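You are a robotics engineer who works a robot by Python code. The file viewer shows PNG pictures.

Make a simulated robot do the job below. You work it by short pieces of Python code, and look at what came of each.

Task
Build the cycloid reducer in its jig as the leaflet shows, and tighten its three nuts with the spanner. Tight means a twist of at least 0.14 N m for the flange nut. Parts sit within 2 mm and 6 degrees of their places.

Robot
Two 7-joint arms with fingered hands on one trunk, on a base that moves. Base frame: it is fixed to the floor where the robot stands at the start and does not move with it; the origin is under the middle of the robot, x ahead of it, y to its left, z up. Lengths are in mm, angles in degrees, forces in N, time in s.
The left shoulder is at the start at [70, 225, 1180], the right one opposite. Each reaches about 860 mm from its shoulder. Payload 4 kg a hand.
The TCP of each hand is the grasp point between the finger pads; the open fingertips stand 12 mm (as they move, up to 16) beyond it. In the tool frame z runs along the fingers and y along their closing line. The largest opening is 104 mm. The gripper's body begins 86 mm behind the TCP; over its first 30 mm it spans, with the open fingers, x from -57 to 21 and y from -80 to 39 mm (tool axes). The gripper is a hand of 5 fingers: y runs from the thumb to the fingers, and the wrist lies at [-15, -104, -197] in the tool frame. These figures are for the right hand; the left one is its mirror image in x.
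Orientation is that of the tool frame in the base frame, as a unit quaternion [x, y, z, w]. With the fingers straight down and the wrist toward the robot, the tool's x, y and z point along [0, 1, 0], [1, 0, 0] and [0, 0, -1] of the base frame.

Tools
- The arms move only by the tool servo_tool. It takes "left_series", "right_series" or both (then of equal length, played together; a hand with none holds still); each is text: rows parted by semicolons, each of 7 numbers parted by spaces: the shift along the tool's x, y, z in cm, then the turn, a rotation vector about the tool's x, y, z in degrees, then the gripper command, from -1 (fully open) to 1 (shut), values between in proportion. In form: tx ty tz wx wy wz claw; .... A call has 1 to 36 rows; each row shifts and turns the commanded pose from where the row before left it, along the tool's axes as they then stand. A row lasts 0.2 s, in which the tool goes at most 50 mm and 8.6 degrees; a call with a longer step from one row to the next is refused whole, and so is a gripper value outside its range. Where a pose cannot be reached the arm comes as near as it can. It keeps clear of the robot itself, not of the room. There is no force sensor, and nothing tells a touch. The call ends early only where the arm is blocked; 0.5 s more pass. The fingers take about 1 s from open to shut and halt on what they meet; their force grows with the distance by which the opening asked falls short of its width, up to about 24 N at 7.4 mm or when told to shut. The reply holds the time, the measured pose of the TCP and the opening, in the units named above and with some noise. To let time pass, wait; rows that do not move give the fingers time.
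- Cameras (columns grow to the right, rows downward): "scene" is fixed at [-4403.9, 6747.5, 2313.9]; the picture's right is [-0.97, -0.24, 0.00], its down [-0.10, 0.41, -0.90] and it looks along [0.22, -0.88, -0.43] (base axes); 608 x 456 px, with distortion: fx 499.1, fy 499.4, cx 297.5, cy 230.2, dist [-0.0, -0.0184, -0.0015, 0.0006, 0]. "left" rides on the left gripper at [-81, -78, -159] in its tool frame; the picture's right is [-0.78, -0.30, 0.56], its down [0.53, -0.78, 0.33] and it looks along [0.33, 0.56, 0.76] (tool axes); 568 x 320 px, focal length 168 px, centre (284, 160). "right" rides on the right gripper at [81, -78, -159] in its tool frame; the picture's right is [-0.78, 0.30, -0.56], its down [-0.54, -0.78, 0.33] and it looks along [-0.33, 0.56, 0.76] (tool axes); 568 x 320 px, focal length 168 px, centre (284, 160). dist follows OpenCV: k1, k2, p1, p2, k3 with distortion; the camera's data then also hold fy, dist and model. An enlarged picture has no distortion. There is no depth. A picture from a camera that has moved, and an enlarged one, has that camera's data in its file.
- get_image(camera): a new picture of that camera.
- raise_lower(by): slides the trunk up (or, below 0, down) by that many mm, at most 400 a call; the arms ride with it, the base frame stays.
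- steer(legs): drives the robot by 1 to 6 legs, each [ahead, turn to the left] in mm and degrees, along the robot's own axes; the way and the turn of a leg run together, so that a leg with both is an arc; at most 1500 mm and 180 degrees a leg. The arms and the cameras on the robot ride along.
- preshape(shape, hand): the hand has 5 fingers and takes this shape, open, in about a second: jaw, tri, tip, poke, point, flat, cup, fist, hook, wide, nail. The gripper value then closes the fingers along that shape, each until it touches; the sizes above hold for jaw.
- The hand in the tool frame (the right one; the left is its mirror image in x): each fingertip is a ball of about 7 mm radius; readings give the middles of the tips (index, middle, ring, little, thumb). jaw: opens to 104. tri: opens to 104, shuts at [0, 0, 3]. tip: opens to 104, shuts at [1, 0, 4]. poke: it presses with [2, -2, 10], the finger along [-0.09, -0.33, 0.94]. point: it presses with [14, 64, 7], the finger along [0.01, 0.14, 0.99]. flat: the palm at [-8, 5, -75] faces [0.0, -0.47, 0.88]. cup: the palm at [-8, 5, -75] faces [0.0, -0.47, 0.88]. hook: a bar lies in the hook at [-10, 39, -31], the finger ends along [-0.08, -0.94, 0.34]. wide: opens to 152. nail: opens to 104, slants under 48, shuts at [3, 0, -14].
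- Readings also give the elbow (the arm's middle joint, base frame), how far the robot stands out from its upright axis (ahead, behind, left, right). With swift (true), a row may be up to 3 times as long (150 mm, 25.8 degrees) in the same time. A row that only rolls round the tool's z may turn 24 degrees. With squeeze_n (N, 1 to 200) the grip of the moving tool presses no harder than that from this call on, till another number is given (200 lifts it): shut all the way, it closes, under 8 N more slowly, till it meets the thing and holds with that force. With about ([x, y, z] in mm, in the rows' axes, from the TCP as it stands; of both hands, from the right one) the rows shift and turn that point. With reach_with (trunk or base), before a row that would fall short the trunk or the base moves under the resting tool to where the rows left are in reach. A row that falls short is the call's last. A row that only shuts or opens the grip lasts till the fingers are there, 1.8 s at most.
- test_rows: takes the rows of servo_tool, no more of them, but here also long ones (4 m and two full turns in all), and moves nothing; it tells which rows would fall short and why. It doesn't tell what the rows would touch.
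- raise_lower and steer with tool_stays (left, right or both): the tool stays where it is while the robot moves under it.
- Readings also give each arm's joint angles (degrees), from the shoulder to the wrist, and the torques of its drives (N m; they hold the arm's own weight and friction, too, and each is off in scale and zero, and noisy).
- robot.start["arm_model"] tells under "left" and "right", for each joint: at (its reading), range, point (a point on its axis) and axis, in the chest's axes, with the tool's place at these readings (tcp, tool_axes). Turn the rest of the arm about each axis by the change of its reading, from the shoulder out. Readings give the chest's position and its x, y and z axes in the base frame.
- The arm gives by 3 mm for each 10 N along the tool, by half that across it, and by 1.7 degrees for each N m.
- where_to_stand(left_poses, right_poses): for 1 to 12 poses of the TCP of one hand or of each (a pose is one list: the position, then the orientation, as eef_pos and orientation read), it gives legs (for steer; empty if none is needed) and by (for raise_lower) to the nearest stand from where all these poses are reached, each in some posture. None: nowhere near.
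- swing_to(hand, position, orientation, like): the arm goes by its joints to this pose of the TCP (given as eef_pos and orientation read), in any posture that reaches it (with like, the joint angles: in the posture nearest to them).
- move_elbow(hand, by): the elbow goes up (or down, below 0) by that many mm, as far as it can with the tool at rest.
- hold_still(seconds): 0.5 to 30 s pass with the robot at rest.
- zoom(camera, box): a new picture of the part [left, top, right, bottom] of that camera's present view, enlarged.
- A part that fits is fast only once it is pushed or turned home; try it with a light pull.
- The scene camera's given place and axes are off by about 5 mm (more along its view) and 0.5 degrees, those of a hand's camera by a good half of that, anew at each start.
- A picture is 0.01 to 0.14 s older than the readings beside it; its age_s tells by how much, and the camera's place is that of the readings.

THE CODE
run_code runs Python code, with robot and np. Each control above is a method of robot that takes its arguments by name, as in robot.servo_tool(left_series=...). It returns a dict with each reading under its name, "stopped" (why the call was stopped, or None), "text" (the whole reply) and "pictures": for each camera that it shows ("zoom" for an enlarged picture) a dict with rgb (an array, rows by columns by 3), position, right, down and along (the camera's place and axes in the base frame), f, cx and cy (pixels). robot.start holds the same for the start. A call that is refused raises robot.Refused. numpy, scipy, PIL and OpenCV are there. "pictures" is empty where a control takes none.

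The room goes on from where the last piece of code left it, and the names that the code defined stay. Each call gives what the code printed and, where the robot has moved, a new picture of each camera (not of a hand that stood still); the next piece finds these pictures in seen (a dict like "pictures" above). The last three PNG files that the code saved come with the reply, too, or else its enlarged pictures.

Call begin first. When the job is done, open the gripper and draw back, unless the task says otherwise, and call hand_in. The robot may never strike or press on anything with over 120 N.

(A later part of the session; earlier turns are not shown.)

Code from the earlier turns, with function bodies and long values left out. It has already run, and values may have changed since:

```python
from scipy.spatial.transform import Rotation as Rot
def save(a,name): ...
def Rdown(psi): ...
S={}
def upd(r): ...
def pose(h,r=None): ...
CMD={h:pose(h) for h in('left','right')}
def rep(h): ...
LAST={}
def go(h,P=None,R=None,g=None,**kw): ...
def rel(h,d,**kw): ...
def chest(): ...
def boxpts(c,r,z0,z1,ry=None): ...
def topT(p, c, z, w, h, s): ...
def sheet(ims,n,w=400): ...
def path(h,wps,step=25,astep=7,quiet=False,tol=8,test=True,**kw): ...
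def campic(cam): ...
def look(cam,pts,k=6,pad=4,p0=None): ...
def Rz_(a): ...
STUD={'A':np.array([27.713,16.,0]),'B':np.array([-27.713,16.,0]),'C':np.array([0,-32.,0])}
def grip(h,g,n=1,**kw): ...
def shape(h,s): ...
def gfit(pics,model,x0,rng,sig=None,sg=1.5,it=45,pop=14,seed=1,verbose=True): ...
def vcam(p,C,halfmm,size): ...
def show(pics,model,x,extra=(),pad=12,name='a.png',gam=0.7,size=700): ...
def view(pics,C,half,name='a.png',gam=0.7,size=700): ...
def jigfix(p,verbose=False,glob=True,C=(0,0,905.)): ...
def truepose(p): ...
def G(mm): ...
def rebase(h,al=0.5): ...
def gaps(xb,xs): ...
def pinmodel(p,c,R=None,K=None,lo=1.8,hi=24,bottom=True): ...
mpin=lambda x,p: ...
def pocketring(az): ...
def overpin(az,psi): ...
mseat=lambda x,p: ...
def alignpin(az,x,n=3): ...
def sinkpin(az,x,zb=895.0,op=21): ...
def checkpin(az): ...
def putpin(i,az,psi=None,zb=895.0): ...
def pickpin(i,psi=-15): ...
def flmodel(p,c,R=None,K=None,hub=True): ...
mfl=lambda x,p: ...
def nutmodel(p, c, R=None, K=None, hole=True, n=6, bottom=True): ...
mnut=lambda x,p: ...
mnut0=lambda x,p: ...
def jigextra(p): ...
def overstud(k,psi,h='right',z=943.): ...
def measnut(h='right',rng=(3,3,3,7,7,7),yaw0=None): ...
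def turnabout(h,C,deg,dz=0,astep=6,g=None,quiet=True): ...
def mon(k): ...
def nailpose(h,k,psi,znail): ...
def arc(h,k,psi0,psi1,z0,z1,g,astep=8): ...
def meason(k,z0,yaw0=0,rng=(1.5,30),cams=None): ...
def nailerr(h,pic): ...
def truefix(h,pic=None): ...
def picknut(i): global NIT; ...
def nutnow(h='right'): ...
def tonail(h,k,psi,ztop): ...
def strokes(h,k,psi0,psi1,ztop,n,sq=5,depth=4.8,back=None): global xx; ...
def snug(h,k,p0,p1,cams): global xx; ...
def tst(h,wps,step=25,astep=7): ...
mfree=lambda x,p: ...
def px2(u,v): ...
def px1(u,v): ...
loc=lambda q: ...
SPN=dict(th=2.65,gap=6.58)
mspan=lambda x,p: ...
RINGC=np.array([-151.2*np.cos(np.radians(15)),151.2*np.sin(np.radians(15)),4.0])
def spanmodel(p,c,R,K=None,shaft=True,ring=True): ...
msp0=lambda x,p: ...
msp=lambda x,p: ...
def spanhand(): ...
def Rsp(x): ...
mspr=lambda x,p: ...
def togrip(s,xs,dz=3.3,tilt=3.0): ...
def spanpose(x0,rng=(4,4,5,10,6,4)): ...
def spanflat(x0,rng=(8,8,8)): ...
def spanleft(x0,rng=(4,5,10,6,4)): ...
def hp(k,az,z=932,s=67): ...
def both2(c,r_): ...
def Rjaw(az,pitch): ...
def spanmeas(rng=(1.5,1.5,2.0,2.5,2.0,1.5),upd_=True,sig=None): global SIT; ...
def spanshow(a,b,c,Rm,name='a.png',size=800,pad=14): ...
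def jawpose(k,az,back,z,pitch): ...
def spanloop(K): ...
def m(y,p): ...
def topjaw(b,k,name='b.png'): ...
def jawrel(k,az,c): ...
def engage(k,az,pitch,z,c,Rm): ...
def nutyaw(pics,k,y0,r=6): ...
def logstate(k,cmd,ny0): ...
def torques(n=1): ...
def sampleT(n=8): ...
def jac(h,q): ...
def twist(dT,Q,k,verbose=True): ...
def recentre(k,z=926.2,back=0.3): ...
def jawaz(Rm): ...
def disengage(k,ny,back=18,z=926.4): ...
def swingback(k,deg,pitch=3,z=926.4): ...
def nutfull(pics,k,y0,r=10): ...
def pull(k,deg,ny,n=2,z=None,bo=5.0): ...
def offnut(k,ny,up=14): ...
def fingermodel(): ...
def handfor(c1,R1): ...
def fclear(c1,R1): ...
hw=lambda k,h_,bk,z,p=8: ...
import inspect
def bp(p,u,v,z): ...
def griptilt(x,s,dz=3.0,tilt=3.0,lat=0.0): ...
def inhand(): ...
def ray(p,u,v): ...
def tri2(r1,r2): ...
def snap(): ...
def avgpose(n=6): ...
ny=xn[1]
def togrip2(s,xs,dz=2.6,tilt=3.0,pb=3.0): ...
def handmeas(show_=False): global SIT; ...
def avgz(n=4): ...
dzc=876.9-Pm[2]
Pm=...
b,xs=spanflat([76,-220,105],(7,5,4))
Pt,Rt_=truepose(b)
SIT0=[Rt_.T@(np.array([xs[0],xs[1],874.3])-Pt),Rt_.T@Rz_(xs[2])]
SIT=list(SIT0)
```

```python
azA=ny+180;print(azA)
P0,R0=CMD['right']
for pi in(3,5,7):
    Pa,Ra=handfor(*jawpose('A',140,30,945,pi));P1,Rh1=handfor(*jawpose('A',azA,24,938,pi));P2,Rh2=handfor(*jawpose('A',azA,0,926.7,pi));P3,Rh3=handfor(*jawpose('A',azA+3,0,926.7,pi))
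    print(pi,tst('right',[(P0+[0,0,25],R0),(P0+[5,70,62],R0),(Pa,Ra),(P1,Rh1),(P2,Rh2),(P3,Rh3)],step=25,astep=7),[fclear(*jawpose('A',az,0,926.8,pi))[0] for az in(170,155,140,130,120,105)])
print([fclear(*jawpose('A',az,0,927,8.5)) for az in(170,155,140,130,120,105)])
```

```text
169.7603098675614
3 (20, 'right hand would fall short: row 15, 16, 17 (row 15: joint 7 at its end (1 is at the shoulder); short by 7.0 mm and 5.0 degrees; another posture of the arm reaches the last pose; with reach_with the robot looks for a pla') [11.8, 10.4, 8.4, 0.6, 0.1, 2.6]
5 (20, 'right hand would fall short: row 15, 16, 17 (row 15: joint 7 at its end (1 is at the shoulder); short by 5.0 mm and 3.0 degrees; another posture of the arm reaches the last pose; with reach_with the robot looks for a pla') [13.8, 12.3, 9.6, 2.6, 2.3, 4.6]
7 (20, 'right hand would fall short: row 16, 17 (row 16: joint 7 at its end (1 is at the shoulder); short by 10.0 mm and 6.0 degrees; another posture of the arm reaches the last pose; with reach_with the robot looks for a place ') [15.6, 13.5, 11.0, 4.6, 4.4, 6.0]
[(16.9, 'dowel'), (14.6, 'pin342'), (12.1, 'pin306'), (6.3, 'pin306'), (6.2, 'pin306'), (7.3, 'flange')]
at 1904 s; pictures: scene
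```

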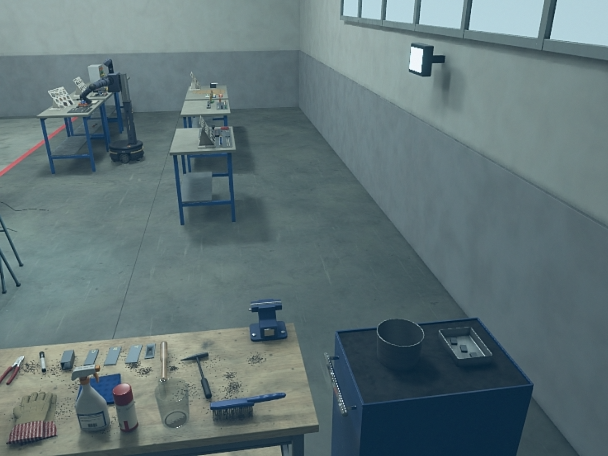

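```python
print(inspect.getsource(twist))
am=robot.start['arm_model']['right'];print(type(am),am if len(str(am))<2000 else str(am)[:2000])
print([(az,fclear(*jawpose('A',az,0,927,7.5))) for az in(110,105,100,97,94,90)])
print([k for k in S.keys()])
for az in(160,163,165,167):
    pi=7;Pa,Ra=handfor(*jawpose('A',140,30,945,pi));P1,Rh1=handfor(*jawpose('A',az,22,927,pi));P2,Rh2=handfor(*jawpose('A',az,0,926.7,pi))
    print(az,tst('right',[(P0+[0,0,25],R0),(P0+[5,70,62],R0),(Pa,Ra),(P1,Rh1),(P2,Rh2)],step=25,astep=7)[1][:100])
```

```text
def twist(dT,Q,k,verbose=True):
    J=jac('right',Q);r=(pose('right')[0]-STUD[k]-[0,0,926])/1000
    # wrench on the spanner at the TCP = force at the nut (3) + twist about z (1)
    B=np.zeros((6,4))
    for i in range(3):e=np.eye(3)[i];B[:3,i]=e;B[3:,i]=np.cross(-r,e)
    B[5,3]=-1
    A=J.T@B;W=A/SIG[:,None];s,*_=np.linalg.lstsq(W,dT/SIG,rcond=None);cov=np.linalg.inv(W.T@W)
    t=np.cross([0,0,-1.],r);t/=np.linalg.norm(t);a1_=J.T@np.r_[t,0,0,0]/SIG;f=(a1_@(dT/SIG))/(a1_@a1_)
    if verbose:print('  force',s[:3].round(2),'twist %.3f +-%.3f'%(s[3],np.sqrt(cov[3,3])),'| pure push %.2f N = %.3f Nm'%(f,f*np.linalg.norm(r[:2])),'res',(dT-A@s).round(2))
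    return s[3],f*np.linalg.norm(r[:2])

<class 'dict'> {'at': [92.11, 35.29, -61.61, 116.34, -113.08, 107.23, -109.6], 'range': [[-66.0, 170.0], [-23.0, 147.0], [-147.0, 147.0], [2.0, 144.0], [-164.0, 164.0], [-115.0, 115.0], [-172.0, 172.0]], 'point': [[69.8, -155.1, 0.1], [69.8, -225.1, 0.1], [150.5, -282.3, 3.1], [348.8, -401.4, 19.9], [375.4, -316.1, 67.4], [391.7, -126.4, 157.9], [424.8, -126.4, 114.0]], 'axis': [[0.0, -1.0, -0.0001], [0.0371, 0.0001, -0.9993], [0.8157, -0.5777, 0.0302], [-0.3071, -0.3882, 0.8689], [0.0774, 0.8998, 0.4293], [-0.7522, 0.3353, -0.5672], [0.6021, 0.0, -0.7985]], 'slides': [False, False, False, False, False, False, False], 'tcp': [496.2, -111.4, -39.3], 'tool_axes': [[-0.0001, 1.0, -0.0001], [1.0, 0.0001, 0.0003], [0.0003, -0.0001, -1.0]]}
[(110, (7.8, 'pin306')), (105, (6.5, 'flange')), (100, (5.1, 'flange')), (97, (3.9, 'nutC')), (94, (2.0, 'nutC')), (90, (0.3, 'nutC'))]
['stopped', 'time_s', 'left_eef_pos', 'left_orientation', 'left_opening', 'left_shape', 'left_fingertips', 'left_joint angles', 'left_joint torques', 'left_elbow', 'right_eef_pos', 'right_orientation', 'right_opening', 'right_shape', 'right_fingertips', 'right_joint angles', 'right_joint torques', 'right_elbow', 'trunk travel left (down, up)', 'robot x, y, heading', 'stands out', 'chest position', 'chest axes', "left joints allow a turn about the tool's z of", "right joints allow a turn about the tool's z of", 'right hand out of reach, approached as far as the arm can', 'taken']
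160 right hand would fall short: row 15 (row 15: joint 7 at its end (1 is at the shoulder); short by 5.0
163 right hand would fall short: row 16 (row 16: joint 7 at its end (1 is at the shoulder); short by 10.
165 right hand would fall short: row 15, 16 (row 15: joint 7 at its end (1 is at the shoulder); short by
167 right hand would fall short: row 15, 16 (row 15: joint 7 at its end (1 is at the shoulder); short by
at 1904 s; pictures: scene
```

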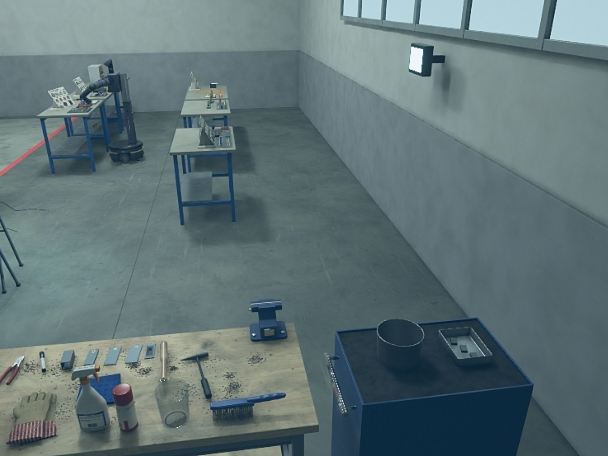

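```python
print(S['right_elbow'],S['chest position'],S['chest axes'],S["right joints allow a turn about the tool's z of"],S['right_joint angles'])
from scipy.optimize import least_squares
def fkq(q):
    Rr=np.eye(3);t=np.zeros(3);pts=[]
    for i in range(7):
        p=Rr@np.array(am['point'][i])+t;ax=Rr@np.array(am['axis'][i]);pts.append(p)
        D=Rot.from_rotvec(ax/np.linalg.norm(ax)*np.radians(q[i]-am['at'][i])).as_matrix();Rr=D@Rr;t=D@(t-p)+p
    return Rr@np.array(am['tcp'])+t,Rr@np.array(am['tool_axes']).T,pts
qn=np.array(S['right_joint angles']);pc,Rc,_=fkq(qn);Pn,Rn=pose('right');Rtc=Rc@Rn.T
def ikscan(P,Rh,q3s):
    pt=pc+Rtc@(P-Pn);Rt=Rtc@Rh;q=qn.copy()
    for q3 in q3s:
        def f(z):
            qq=np.r_[z[:2],q3,z[2:]];p,R_,_=fkq(qq);return np.r_[p-pt,200*Rot.from_matrix(R_@Rt.T).as_rotvec()]
        s=least_squares(f,np.r_[q[:2],q[3:]]);q=np.r_[s.x[:2],q3,s.x[2:]];print(q.round(0),'elbow',fkq(q)[2][3].round(0),'res %.1f'%np.abs(s.fun).max())
ikscan(Pn,Rn,[-80,-97,-110,-120,-130,-140]);print()
ikscan(*handfor(*jawpose('A',171,10,927,6)),[-97,-80,-65,-110,-120,-130,-140])
```

```text
[596.8, -476.9, 1184.2] [171.0, -126.7, 1247.0] [[0.924, 0.3823, -0.0002], [-0.3823, 0.924, 0.0], [0.0002, 0.0001, 1.0]] [160.0, -20.0] [72.4, 56.2, -96.8, 95.4, -138.4, 42.1, -116.1]
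[  60.   56.  -80.   95. -139.   47. -124.] elbow [ 246. -488.  -97.] res 0.0
[  73.   56.  -97.   95. -138.   42. -116.] elbow [ 260. -488.  -62.] res 0.0
[  82.   55. -110.   95. -139.   38. -109.] elbow [ 272. -484.  -36.] res 0.0
[  89.   53. -120.   95. -139.   35. -103.] elbow [ 282. -478.  -14.] res 0.0
[  95.   50. -130.   95. -141.   32.  -96.] elbow [ 293. -469.    8.] res 0.0
[ 101.   46. -140.   95. -144.   28.  -86.] elbow [ 306. -454.   32.] res 0.0

[  82.   21.  -97.   71.  -82.   42. -202.] elbow [ 381. -327.  -47.] res 0.0
[  72.   21.  -80.   71.  -95.   51. -202.] elbow [ 370. -326.  -94.] res 0.0
[  64.   19.  -65.   71. -106.   60. -204.] elbow [ 359. -313. -134.] res 0.0
[  89.   20. -110.   71.  -70.   34. -205.] elbow [ 387. -319.  -11.] res 0.0
[  95.   17. -120.   71.  -57.   29. -210.] elbow [ 390. -307.   16.] res 0.0
[ 100.   14. -130.   71.  -41.   24. -219.] elbow [ 391. -290.   42.] res 0.0
[ 104.   10. -140.   71.  -18.   21. -234.] elbow [ 391. -267.   66.] res 0.0
at 1904 s; pictures: none, as the robot has not moved
```

```python
def ik1(P,Rh,q3,sh,q0=None):
    pt=pc+Rtc@(P-np.array(sh)-Pn);Rt=Rtc@Rh;q=qn.copy() if q0 is None else q0
    def f(z):
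        qq=np.r_[z[:2],q3,z[2:]];p,R_,_=fkq(qq);return np.r_[p-pt,200*Rot.from_matrix(R_@Rt.T).as_rotvec()]
    s=least_squares(f,np.r_[q[:2],q[3:]]);return np.r_[s.x[:2],q3,s.x[2:]]
print(Rtc.round(2),S['trunk travel left (down, up)'],S['stands out'],S['robot x, y, heading'])
for sh in[(0,0,0),(0,0,-60),(0,0,-120),(0,0,60),(0,0,120),(50,0,0),(80,0,0),(0,-60,0),(0,60,0),(50,-50,0)]:
    o=[]
    for az,bk in[(171,22),(171,0),(105,0)]:
        q=ik1(*handfor(*jawpose('A',az,bk,927,7)),-97,sh);o.append(q[3:].round(0))
    print(sh,o,'rails',ik1(Pn,Rn,-97,sh)[3:].round(0))
```

```text
[[ 1.   -0.01 -0.  ]
 [ 0.01  1.   -0.  ]
 [ 0.    0.    1.  ]] [-745.0, 195.0] [652.0, 270.0, 584.0, 559.0] [171.8, -127.6, 22.1]
(0, 0, 0) [array([  69.,  -81.,   42., -204.]), array([  76.,  -86.,   41., -198.]), array([ 103., -141.,   79.,  -94.])] rails [  95. -138.   42. -116.]
(0, 0, -60) [array([  72.,  -78.,   45., -202.]), array([  78.,  -83.,   45., -196.]), array([ 106., -132.,   81.,  -94.])] rails [ 100. -131.   47. -120.]
(0, 0, -120) [array([  73.,  -74.,   50., -201.]), array([  79.,  -77.,   49., -195.]), array([ 107., -123.,   82.,  -96.])] rails [ 103. -123.   53. -124.]
(0, 0, 60) [array([  63.,  -82.,   38., -209.]), array([  70.,  -88.,   37., -202.]), array([  99., -149.,   75.,  -94.])] rails [  89. -146.   37. -112.]
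(0, 0, 120) [array([  55.,  -79.,   34., -217.]), array([  63.,  -87.,   33., -209.]), array([  92., -155.,   71.,  -94.])] rails [  79. -152.   31. -107.]
(50, 0, 0) [array([  84.,  -93.,   41., -190.]), array([  89.,  -98.,   41., -184.]), array([ 113., -143.,   85.,  -89.])] rails [ 106. -145.   45. -110.]
(80, 0, 0) [array([  92.,  -99.,   41., -183.]), array([  97., -104.,   41., -177.]), array([ 119., -145.,   89.,  -86.])] rails [ 112. -149.   46. -107.]
(0, -60, 0) [array([  63.,  -84.,   41., -200.]), array([  70.,  -89.,   41., -193.]), array([  97., -140.,   81.,  -92.])] rails [  97. -143.   49. -108.]
(0, 60, 0) [array([  72.,  -77.,   42., -211.]), array([  79.,  -82.,   41., -205.]), array([ 108., -141.,   75.,  -98.])] rails [  91. -131.   36. -126.]
(50, -50, 0) [array([  80.,  -96.,   41., -185.]), array([  85., -101.,   41., -179.]), array([ 108., -142.,   88.,  -86.])] rails [ 108. -148.   51. -104.]
at 1904 s; pictures: none, as the robot has not moved
```

```python
BC=np.array([-521,-3,0.])
def ik2(P,Rh,q3,th,fw=0):
    D=Rz_(-th);return ik1(BC+D@(P-BC)-[fw,0,0],D@Rh,q3,(0,0,0))
for th in(0,12,16,20,25):
    o=[]
    for az,bk in[(172,22),(172,0),(135,0),(98,0)]:
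        q=ik2(*handfor(*jawpose('A',az,bk,927,7.5)),-97,th);o.append(q[3:].round(0))
    print(th,*o,'rails',ik2(Pn,Rn,-97,th).round(0))
for az,pi in[(158,10),(158,13),(161,13),(165,16)]:print(az,pi,ik2(*handfor(*jawpose('A',az,20,927,pi)),-97,0).round(0))
print(S['left_joint angles'],S["left joints allow a turn about the tool's z of"],pose('left')[0]);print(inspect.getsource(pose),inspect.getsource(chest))
```

```text
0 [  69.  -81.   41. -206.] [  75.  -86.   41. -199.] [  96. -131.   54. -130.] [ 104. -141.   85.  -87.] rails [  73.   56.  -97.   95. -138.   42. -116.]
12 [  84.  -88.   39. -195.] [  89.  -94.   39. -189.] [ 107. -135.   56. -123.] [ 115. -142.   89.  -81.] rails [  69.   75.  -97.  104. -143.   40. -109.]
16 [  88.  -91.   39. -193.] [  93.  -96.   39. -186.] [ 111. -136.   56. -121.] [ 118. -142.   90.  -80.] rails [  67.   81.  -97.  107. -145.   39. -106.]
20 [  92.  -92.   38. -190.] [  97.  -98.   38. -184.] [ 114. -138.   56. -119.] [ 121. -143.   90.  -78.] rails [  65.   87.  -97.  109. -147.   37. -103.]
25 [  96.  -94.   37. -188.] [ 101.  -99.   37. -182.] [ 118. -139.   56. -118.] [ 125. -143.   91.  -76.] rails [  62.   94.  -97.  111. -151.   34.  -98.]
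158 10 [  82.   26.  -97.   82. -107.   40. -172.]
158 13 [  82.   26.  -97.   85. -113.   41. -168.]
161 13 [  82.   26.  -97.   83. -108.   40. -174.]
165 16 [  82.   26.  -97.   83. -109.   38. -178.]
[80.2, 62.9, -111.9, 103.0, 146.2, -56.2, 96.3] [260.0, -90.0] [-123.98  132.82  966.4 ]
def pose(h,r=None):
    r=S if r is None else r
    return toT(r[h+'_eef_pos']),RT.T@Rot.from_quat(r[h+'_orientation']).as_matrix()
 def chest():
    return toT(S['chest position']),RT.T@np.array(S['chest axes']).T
at 1904 s; pictures: none, as the robot has not moved
```

```python
P0,R0=CMD['right']
pre=[(P0+[0,0,25],R0),(P0+[5,70,62],R0)]
for pi in(9,10.5,12):
  for az in(153,156,159):
    w=pre+[handfor(*jawpose('A',*t,pi)) for t in[(110,24,940),(110,0,927),(92,0,927),(96,20,927),(125,20,927),(az,20,927),(az,0,927)]]
    print(pi,az,tst('right',w,step=25,astep=7)[1][:130])
  print([(az,fclear(*jawpose('A',az,0,927.1,pi))) for az in(125,100,96,93,90)],fclear(*jawpose('A',96,20,927.1,pi)))
Pl,_,_=spanloop(SPN)
for az in(110,100,95,92,90):
    X=STUD['A'][:2]+(np.vstack([Pl[:,:2],np.linspace([-15,11],[-31.15,13.65],10)])@Rz_(az)[:2,:2].T);print(az,'hub gap',(np.linalg.norm(X,axis=1).min()-14).round(1))
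```

```text
9 153 every row is in reach
9 156 every row is in reach
9 159 every row is in reach
[(125, (6.8, 'pin306')), (100, (6.4, 'nutC')), (96, (3.5, 'nutC')), (93, (1.9, 'nutC')), (90, (1.0, 'nutC'))] (7.3, 'pin270')
10.5 153 every row is in reach
10.5 156 every row is in reach
10.5 159 every row is in reach
[(125, (8.4, 'pin306')), (100, (6.8, 'nutC')), (96, (4.1, 'nutC')), (93, (2.7, 'nutC')), (90, (2.0, 'nutC'))] (8.8, 'pin270')
12 153 every row is in reach
12 156 every row is in reach
12 159 every row is in reach
[(125, (10.0, 'pin306')), (100, (7.4, 'nutC')), (96, (4.9, 'nutC')), (93, (3.8, 'nutC')), (90, (3.2, 'nutC'))] (10.2, 'pin270')
110 hub gap 3.1
100 hub gap 2.6
95 hub gap 2.4
92 hub gap 2.3
90 hub gap 2.2
at 1904 s; pictures: scene
```

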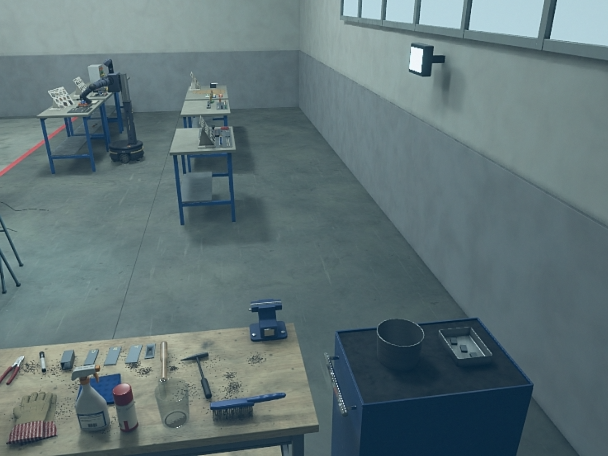

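```python
print('head y',Pl[:,1].min(),Pl[:,1].max(),'x',Pl[:,0].min(),Pl[:,0].max())
handmeas()
azA=ny+120
c1,R1=jawpose('A',azA,23,927+10,9.5);P1,Rh1=handfor(c1,R1)
path('right',[(P0+[0,0,25],R0,1),(P0+[0,70,58],R0,1),(P1+[3,-30,6],Rh1,1),(P1,Rh1,1)],step=16,astep=4)
a,b,c,Rm=spanmeas(rng=(3,3,4,5,4,3));inhand()
show([a,b],lambda y,p:spanmodel(p,c,Rm),None,size=800)
```

```text
head y -14.55 14.55 x -14.475 9.175
t 1904 slip [-0.34  1.69 -0.87 -3.74] inl 0.53 open 9.2  in hand: shaft pt [ 0.18 -3.51  4.31] pitch 4.1 yaw -0.4 roll -0.8
right P [ 45.5 -73.5 948. ] yaw 4.3 err [ 1.3 -1.4 -4.2] [-0.1 -0.2 -0.2] open 0.0 q [79, 29, -96, 103, -142, 76, -102]
fix 0.60 0.63 jaw [ 39.6   -7.31 929.81] az 106.7 pitch 7.7 roll -6.6 slip [ 2.5 -1.2 -3.7 -6.  -1.7 -3.1] inl 0.23 hand-cmd [ 1.5 -0.5 -3.4]
  in hand: shaft pt [-0.99 -4.61 12.2 ] pitch 0.8 yaw 2.5 roll -6.3
at 1908 s; pictures: scene, right, a.png
```

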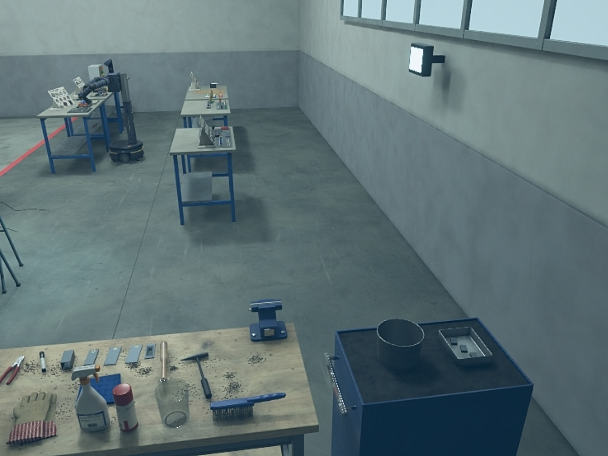

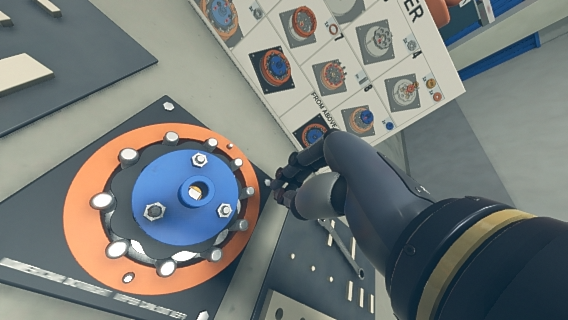

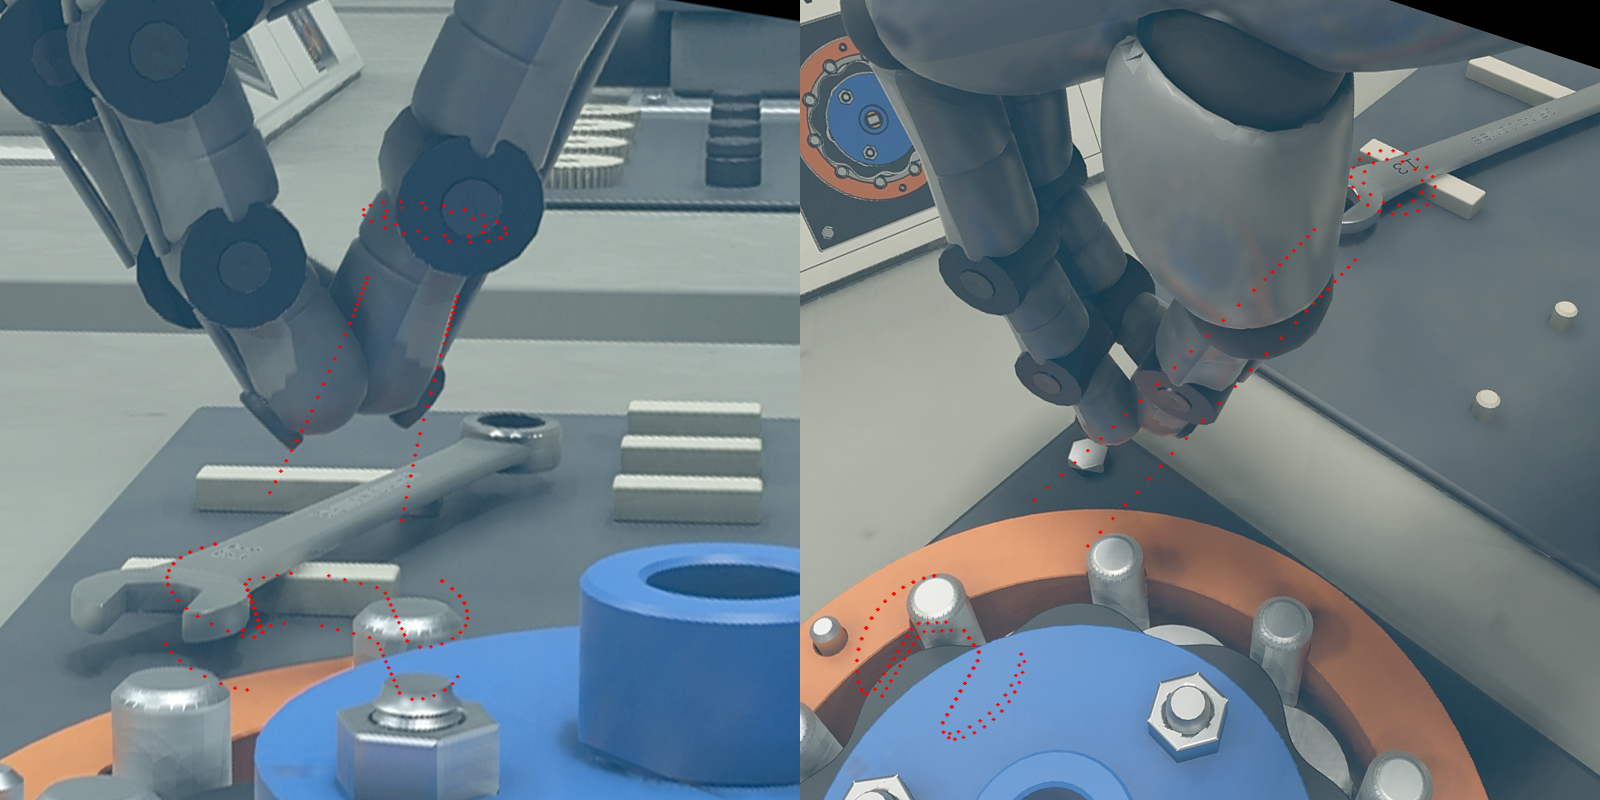

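```python
truefix('right',b)
grip('right',G(30),1)
go('right',[50,-130,960],Rdown(0),step=20,quiet=True);go('right',[70,-270,945],Rdown(-5),step=25)
rebase('right');q=look('right',boxpts([90,-222],40,865,885)+boxpts([50,-370],40,865,885))
im=topT(q,[70,-295],874,200,120,6);save((255*(im/255.)**0.7).astype(np.uint8),'a.png')
v=vcam(q,[70,-295,874],100,900);save((255*(v['rgb']/255.)**0.7).astype(np.uint8),'b.png')
```

```text
right P [  69.9 -270.9  945.5] yaw -4.8 err [-0.1 -0.9  0.5] [ 0.1 -0.2  0.2] open 29.0 q [80, 55, -96, 102, -133, 58, -114]
at 1912 s; pictures: scene, right, a.png, b.png
```

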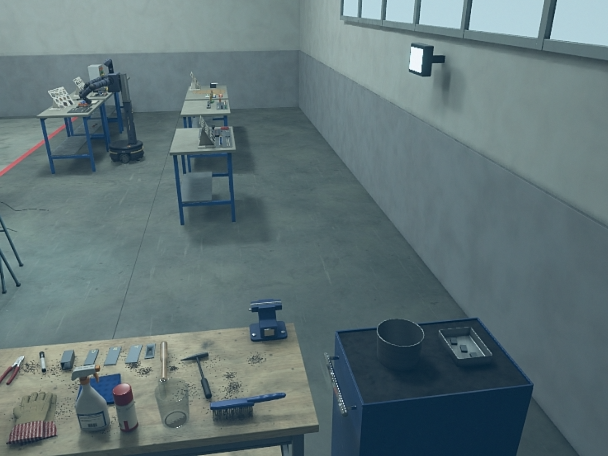

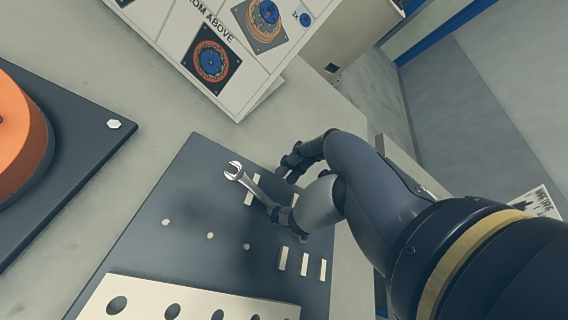

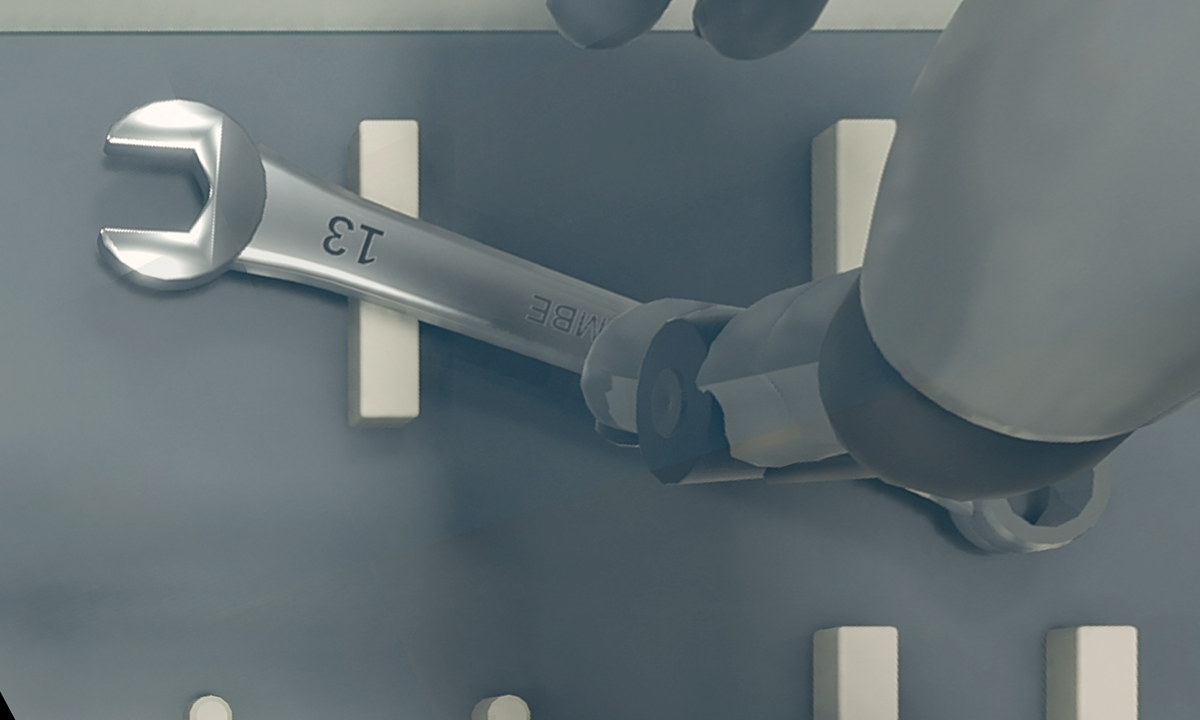

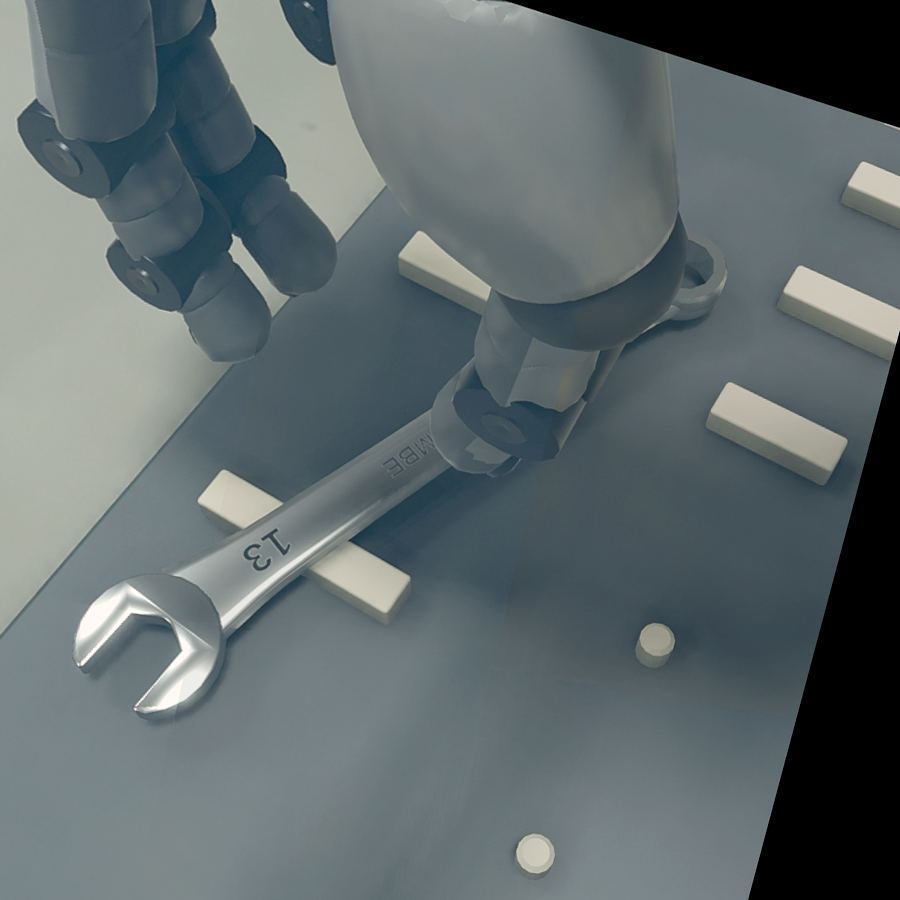

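```python
a=jigfix(look('left',boxpts([0,0],93,874,876)+boxpts([0,0],66,900,940)+boxpts([70,-300],80,864,885)))
x=gfit([a,q],mspr,[98,-221,874.3,0,0,87],(4,4,2.5,10,3,3),it=50);print(x,LAST['inl'])
show([a,q],mspr,x,size=900)
```

```text
global [  96.71 -222.59  873.46   -2.19    0.27   86.56] score 0.52
fit [  96.58 -222.74  873.51   -2.22    0.11   86.35] inl 223/376 med 0.56
[  96.58 -222.74  873.51   -2.22    0.11   86.35] 0.5930851063829787
at 1912 s; pictures: a.png
```

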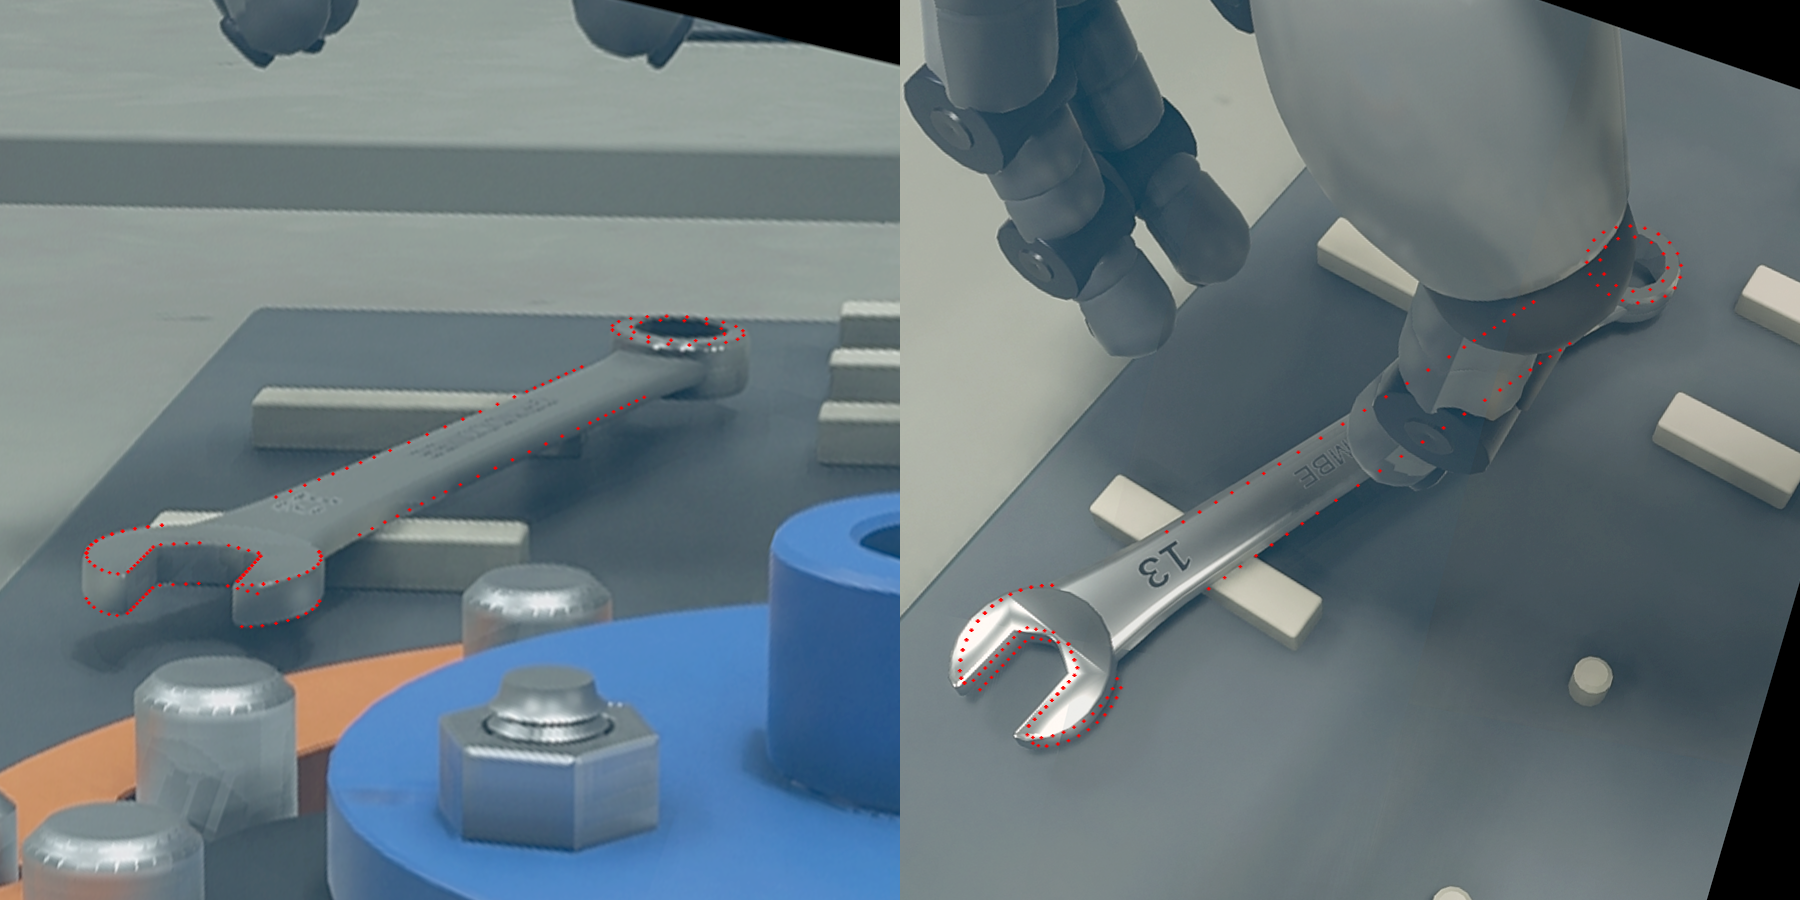

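```python
go('right',[76,-287,898],Rdown(-18.6)@Rot.from_euler('x',-3,degrees=True).as_matrix(),step=12,astep=4,quiet=True)
xs=togrip2(69.0,[97,-222,86.4],dz=2.9,pb=1.5)
Pm=avgz(3);dzc=877.2-Pm[2];print(dzc)
if abs(dzc)>0.4:rel('right',[0,0,dzc],quiet=True);Pm=avgz(3)
def tips():
    t=np.array(S['right_fingertips']);print('open',S['right_opening'],'gap %.1f'%((t[0,1]+t[1,1])/2-t[4,1]),t[[0,1,4]].tolist())
grip('right',G(23),1);grip('right',G(18),1);tips()
grip('right',1,3,squeeze_n=5);tips()
b,xs=spanflat(xs,(6,5,4));Pt,Rt_=truepose(b);print(LAST['inl'])
SIT0=[Rt_.T@(np.array([xs[0],xs[1],874.3])-Pt),Rt_.T@Rz_(xs[2])];SIT=list(SIT0);inhand();LAST['hy']=np.zeros(4)
handmeas(True)
```

```text
global [  97.2  -221.26   86.1 ] score 0.63
fit [  97.19 -221.2    86.2 ] inl 100/156 med 0.57
[  74.94 -286.52  874.3 ] [ -1.6    0.52 -21.35]
global [  96.51 -220.78   87.27] score 0.58
fit [  96.49 -220.79   87.34] inl 81/156 med 0.61
[  75.56 -286.54  874.3 ] [ 1.81 -1.22 -1.91]
z [878.1 878.2 878.3]
-1.0013794300160725
z [877.7 877.8 878.6]
open 18.3 gap 25.4 [[8.2, 13.8, 3.1], [-10.2, 12.7, 2.5], [1.6, -12.2, 1.5]]
open 16.1 gap 25.0 [[7.5, 12.8, 2.3], [-8.3, 13.4, 2.9], [0.5, -11.9, 1.5]]
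global [  95.57 -220.19   87.45] score 0.58
fit [  95.56 -220.1    87.37] inl 91/156 med 0.48
0.5833333333333334
  in hand: shaft pt [ 0.87 -0.69  1.99] pitch 1.6 yaw -0.1 roll 2.8
t 1922 slip [-0.04 -0.27 -0.2  -1.14] inl 0.57 open 16.1  in hand: shaft pt [ 0.83 -0.69  1.71] pitch 1.8 yaw -0.0 roll 1.7
at 1923 s; pictures: scene, right, a.png
```

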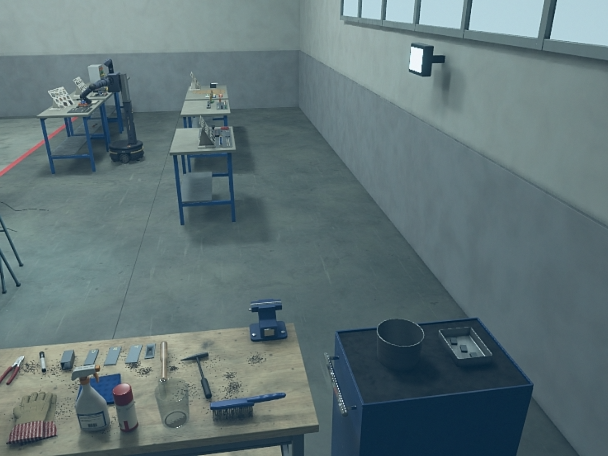

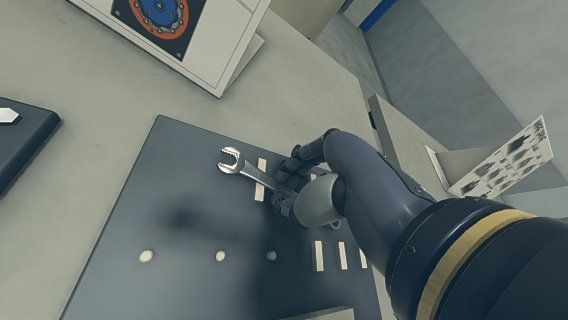

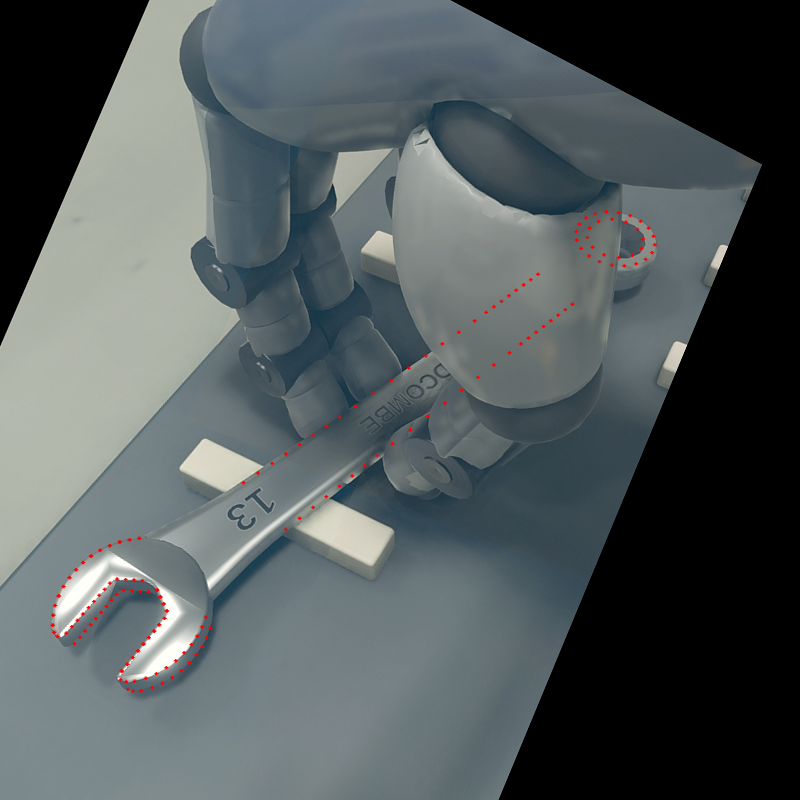

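```python
rel('right',[0,0,8],step=3,quiet=True);handmeas();tips()
Pn,Rn=CMD['right'];go('right',Pn+[8,0,0],Rz_(17)@Rn,step=5,astep=4,quiet=True);handmeas()
for i in range(3):
    Pn,Rn=CMD['right']
    path('right',[(Pn+[0,0,10],Rn,1),(Pn+[0,12,10],Rn,1),(Pn+[0,-4,3],Rn,1),(Pn,Rn,1)],step=16,quiet=True);upd(robot.hold_still(seconds=1.5));handmeas(i==2)
    if S['right_opening']<5:break
tips()
```

```text
t 1923 slip [-0.38  1.48 -1.83 -3.04] inl 0.53 open 14.9  in hand: shaft pt [ 0.48 -0.69  3.46] pitch 3.5 yaw 0.0 roll -0.2
open 14.9 gap 25.9 [[8.6, 12.5, 4.0], [-8.3, 13.4, 2.9], [0.8, -13.0, 1.3]]
t 1925 slip [-0.01  2.45 -3.45 -3.29] inl 0.53 open 14.8  in hand: shaft pt [ 0.85 -0.69  4.43] pitch 5.1 yaw 0.0 roll -0.5
t 1928 slip [-0.25  3.79 -2.98 -4.57] inl 0.44 open 13.8  in hand: shaft pt [ 0.62 -0.69  5.77] pitch 4.6 yaw 0.1 roll -1.8
t 1931 slip [ 0.31  3.46 -1.21 -4.24] inl 0.48 open 10.8  in hand: shaft pt [ 1.18 -0.69  5.44] pitch 2.8 yaw 0.1 roll -1.4
t 1934 slip [-0.19  4.03 -3.21 -5.22] inl 0.37 open 10.4  in hand: shaft pt [ 0.68 -0.69  6.02] pitch 4.8 yaw 0.1 roll -2.4
open 10.4 gap 24.1 [[9.2, 12.5, 3.7], [-7.7, 12.6, 3.5], [0.3, -11.6, 3.1]]
at 1934 s; pictures: scene, right, a.png
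```

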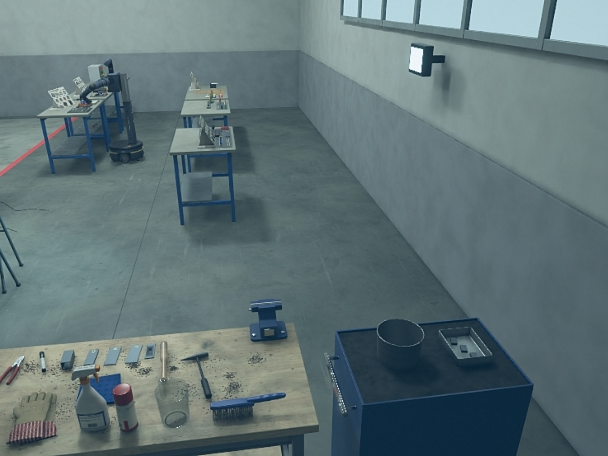

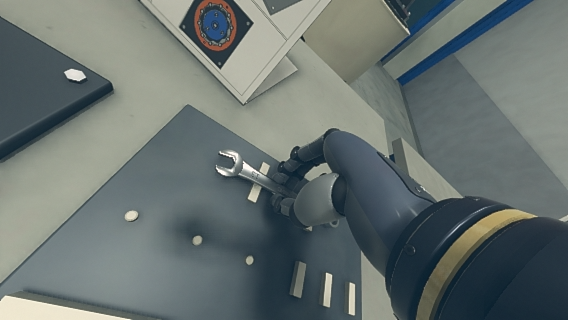

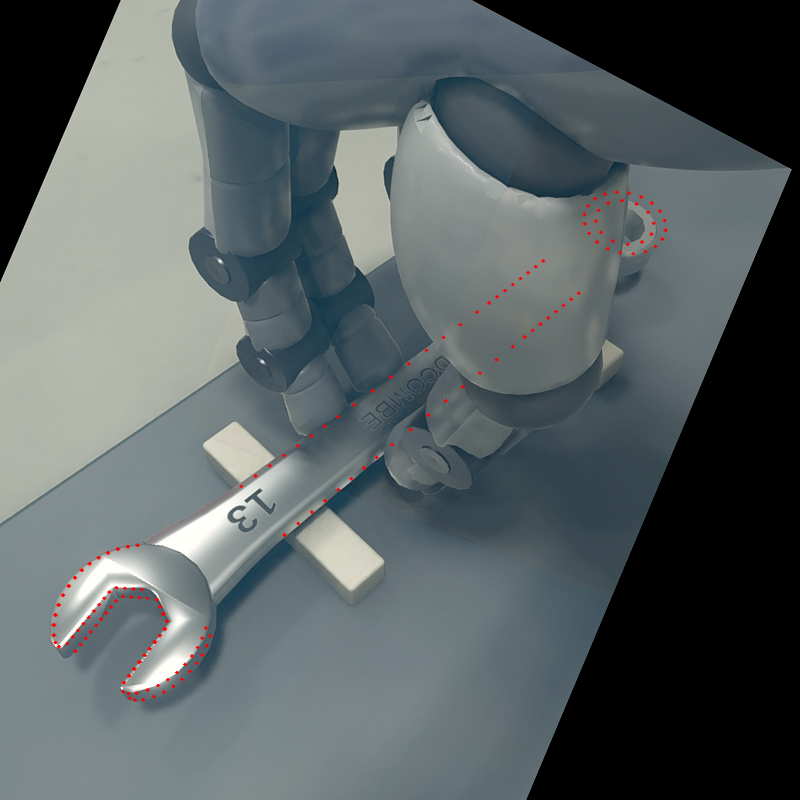

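```python
Pn,Rn=CMD['right']
a=jigfix(look('left',boxpts([0,0],93,874,876)+boxpts([0,0],66,900,940)+boxpts([80,-290],70,864,915)))
q=look('right',boxpts([80,-222],35,865,905)+boxpts([80,-365],35,865,905));Pt,Rt_=truepose(q)
c0=Pt+Rt_@SIT[0];x0=[*c0,0,0,jawaz(Rt_@SIT[1])]
x=gfit([a,q],mspr,x0,(3,3,4,8,5,3),it=45);print(x,Pt,LAST['inl'])
SIT=[Rt_.T@(x[:3]-Pt),Rt_.T@Rsp(x)];inhand()
view([a,q],Pt,30,size=900)
```

```text
global [  83.28 -218.55  875.49   -2.7     0.64  105.32] score 0.39
fit [  83.09 -218.42  875.78   -2.53    0.51  105.39] inl 159/376 med 0.61
[  83.09 -218.42  875.78   -2.53    0.51  105.39] [  84.51 -287.45  881.44] 0.4228723404255319
  in hand: shaft pt [ 0.89 -1.23  5.02] pitch 2.0 yaw -1.2 roll 0.5
at 1934 s; pictures: a.png
```

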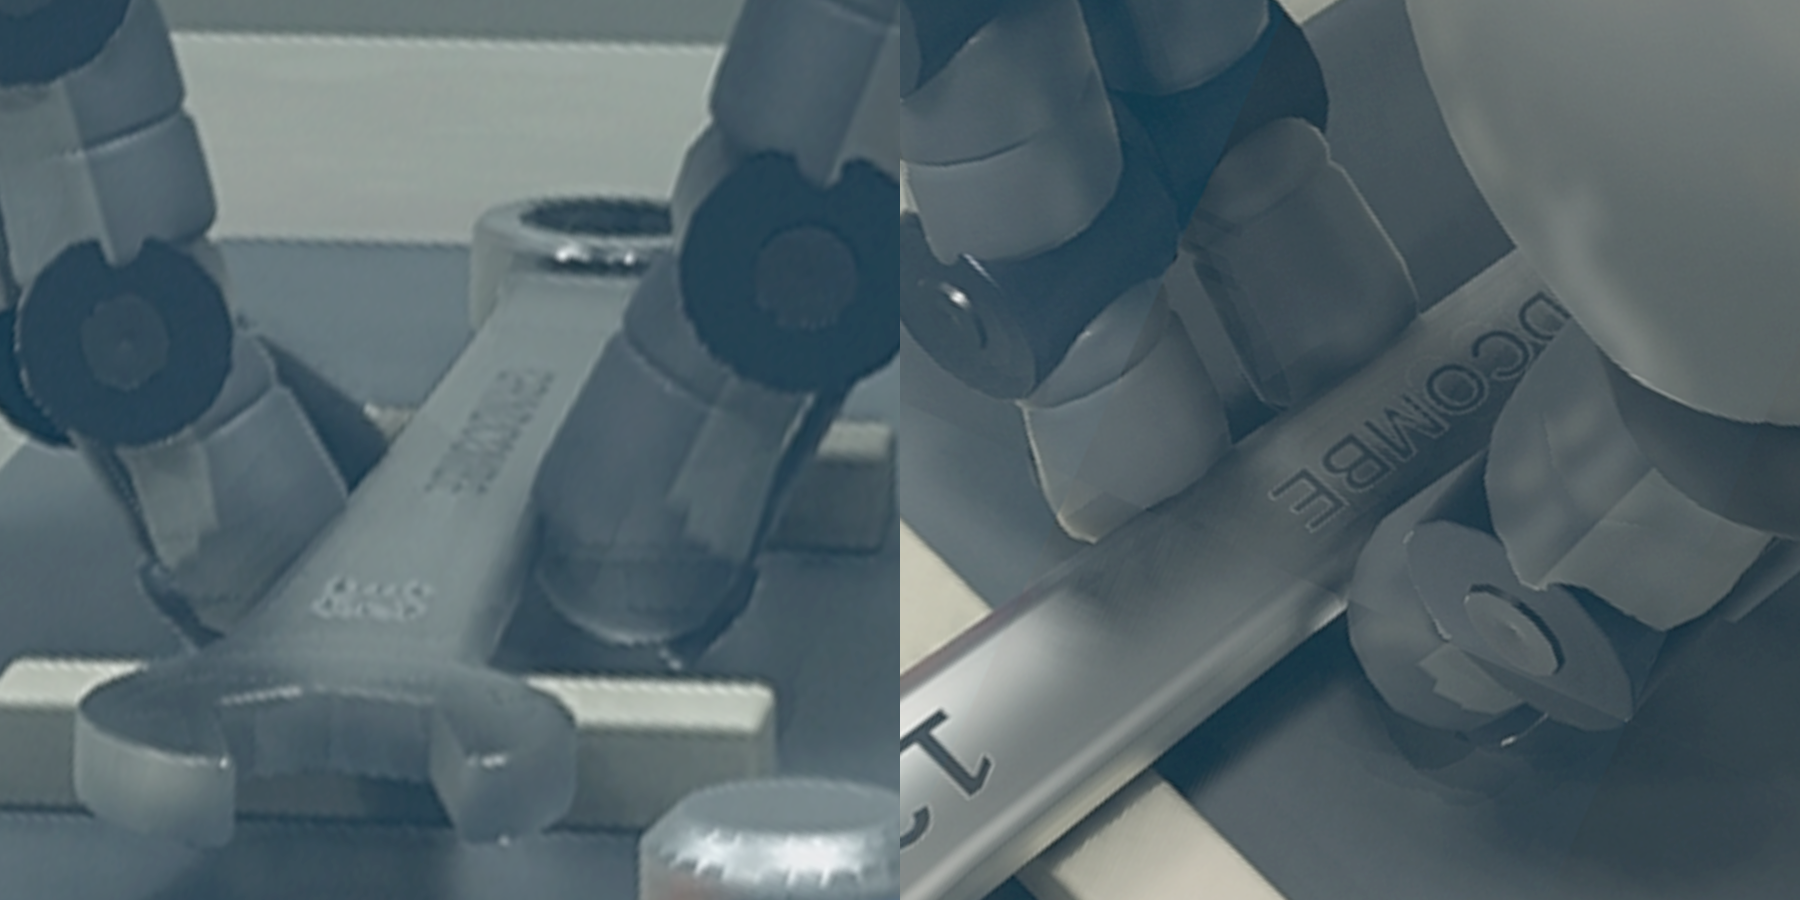

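```python
rel('right',[0,0,-1],quiet=True)
for o in(14,18,23,28):grip('right',G(o),1)
rel('right',[0,0,30],step=6,quiet=True)
go('right',[70,-240,930],Rdown(-10),step=15,quiet=True)
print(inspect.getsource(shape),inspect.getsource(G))
shape('right','nail')
ims=[]
for o in(26,18,12):
    grip('right',G(o),2);print(o,S['right_opening'],S['right_fingertips'])
    Pn,Rn=pose('right');a=look('left',boxpts(Pn[:2],35,Pn[2]-25,Pn[2]+45));v=vcam(a,Pn+[0,0,10],32,600);ims.append((255*(v['rgb']/255.)**0.7).astype(np.uint8))
save(sheet(ims,3,600),'a.png');print(a['position'],Pn)
```

```text
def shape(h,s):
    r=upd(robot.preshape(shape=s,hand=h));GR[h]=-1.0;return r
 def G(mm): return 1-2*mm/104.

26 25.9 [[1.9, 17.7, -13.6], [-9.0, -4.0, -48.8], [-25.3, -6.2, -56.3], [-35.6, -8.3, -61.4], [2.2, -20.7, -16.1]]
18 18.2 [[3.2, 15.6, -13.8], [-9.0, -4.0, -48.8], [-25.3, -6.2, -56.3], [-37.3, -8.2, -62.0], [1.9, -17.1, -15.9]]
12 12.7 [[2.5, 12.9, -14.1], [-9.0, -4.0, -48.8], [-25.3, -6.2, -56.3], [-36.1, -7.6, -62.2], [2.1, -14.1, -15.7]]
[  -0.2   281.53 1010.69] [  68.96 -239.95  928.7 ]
at 1946 s; pictures: scene, right, a.png
```

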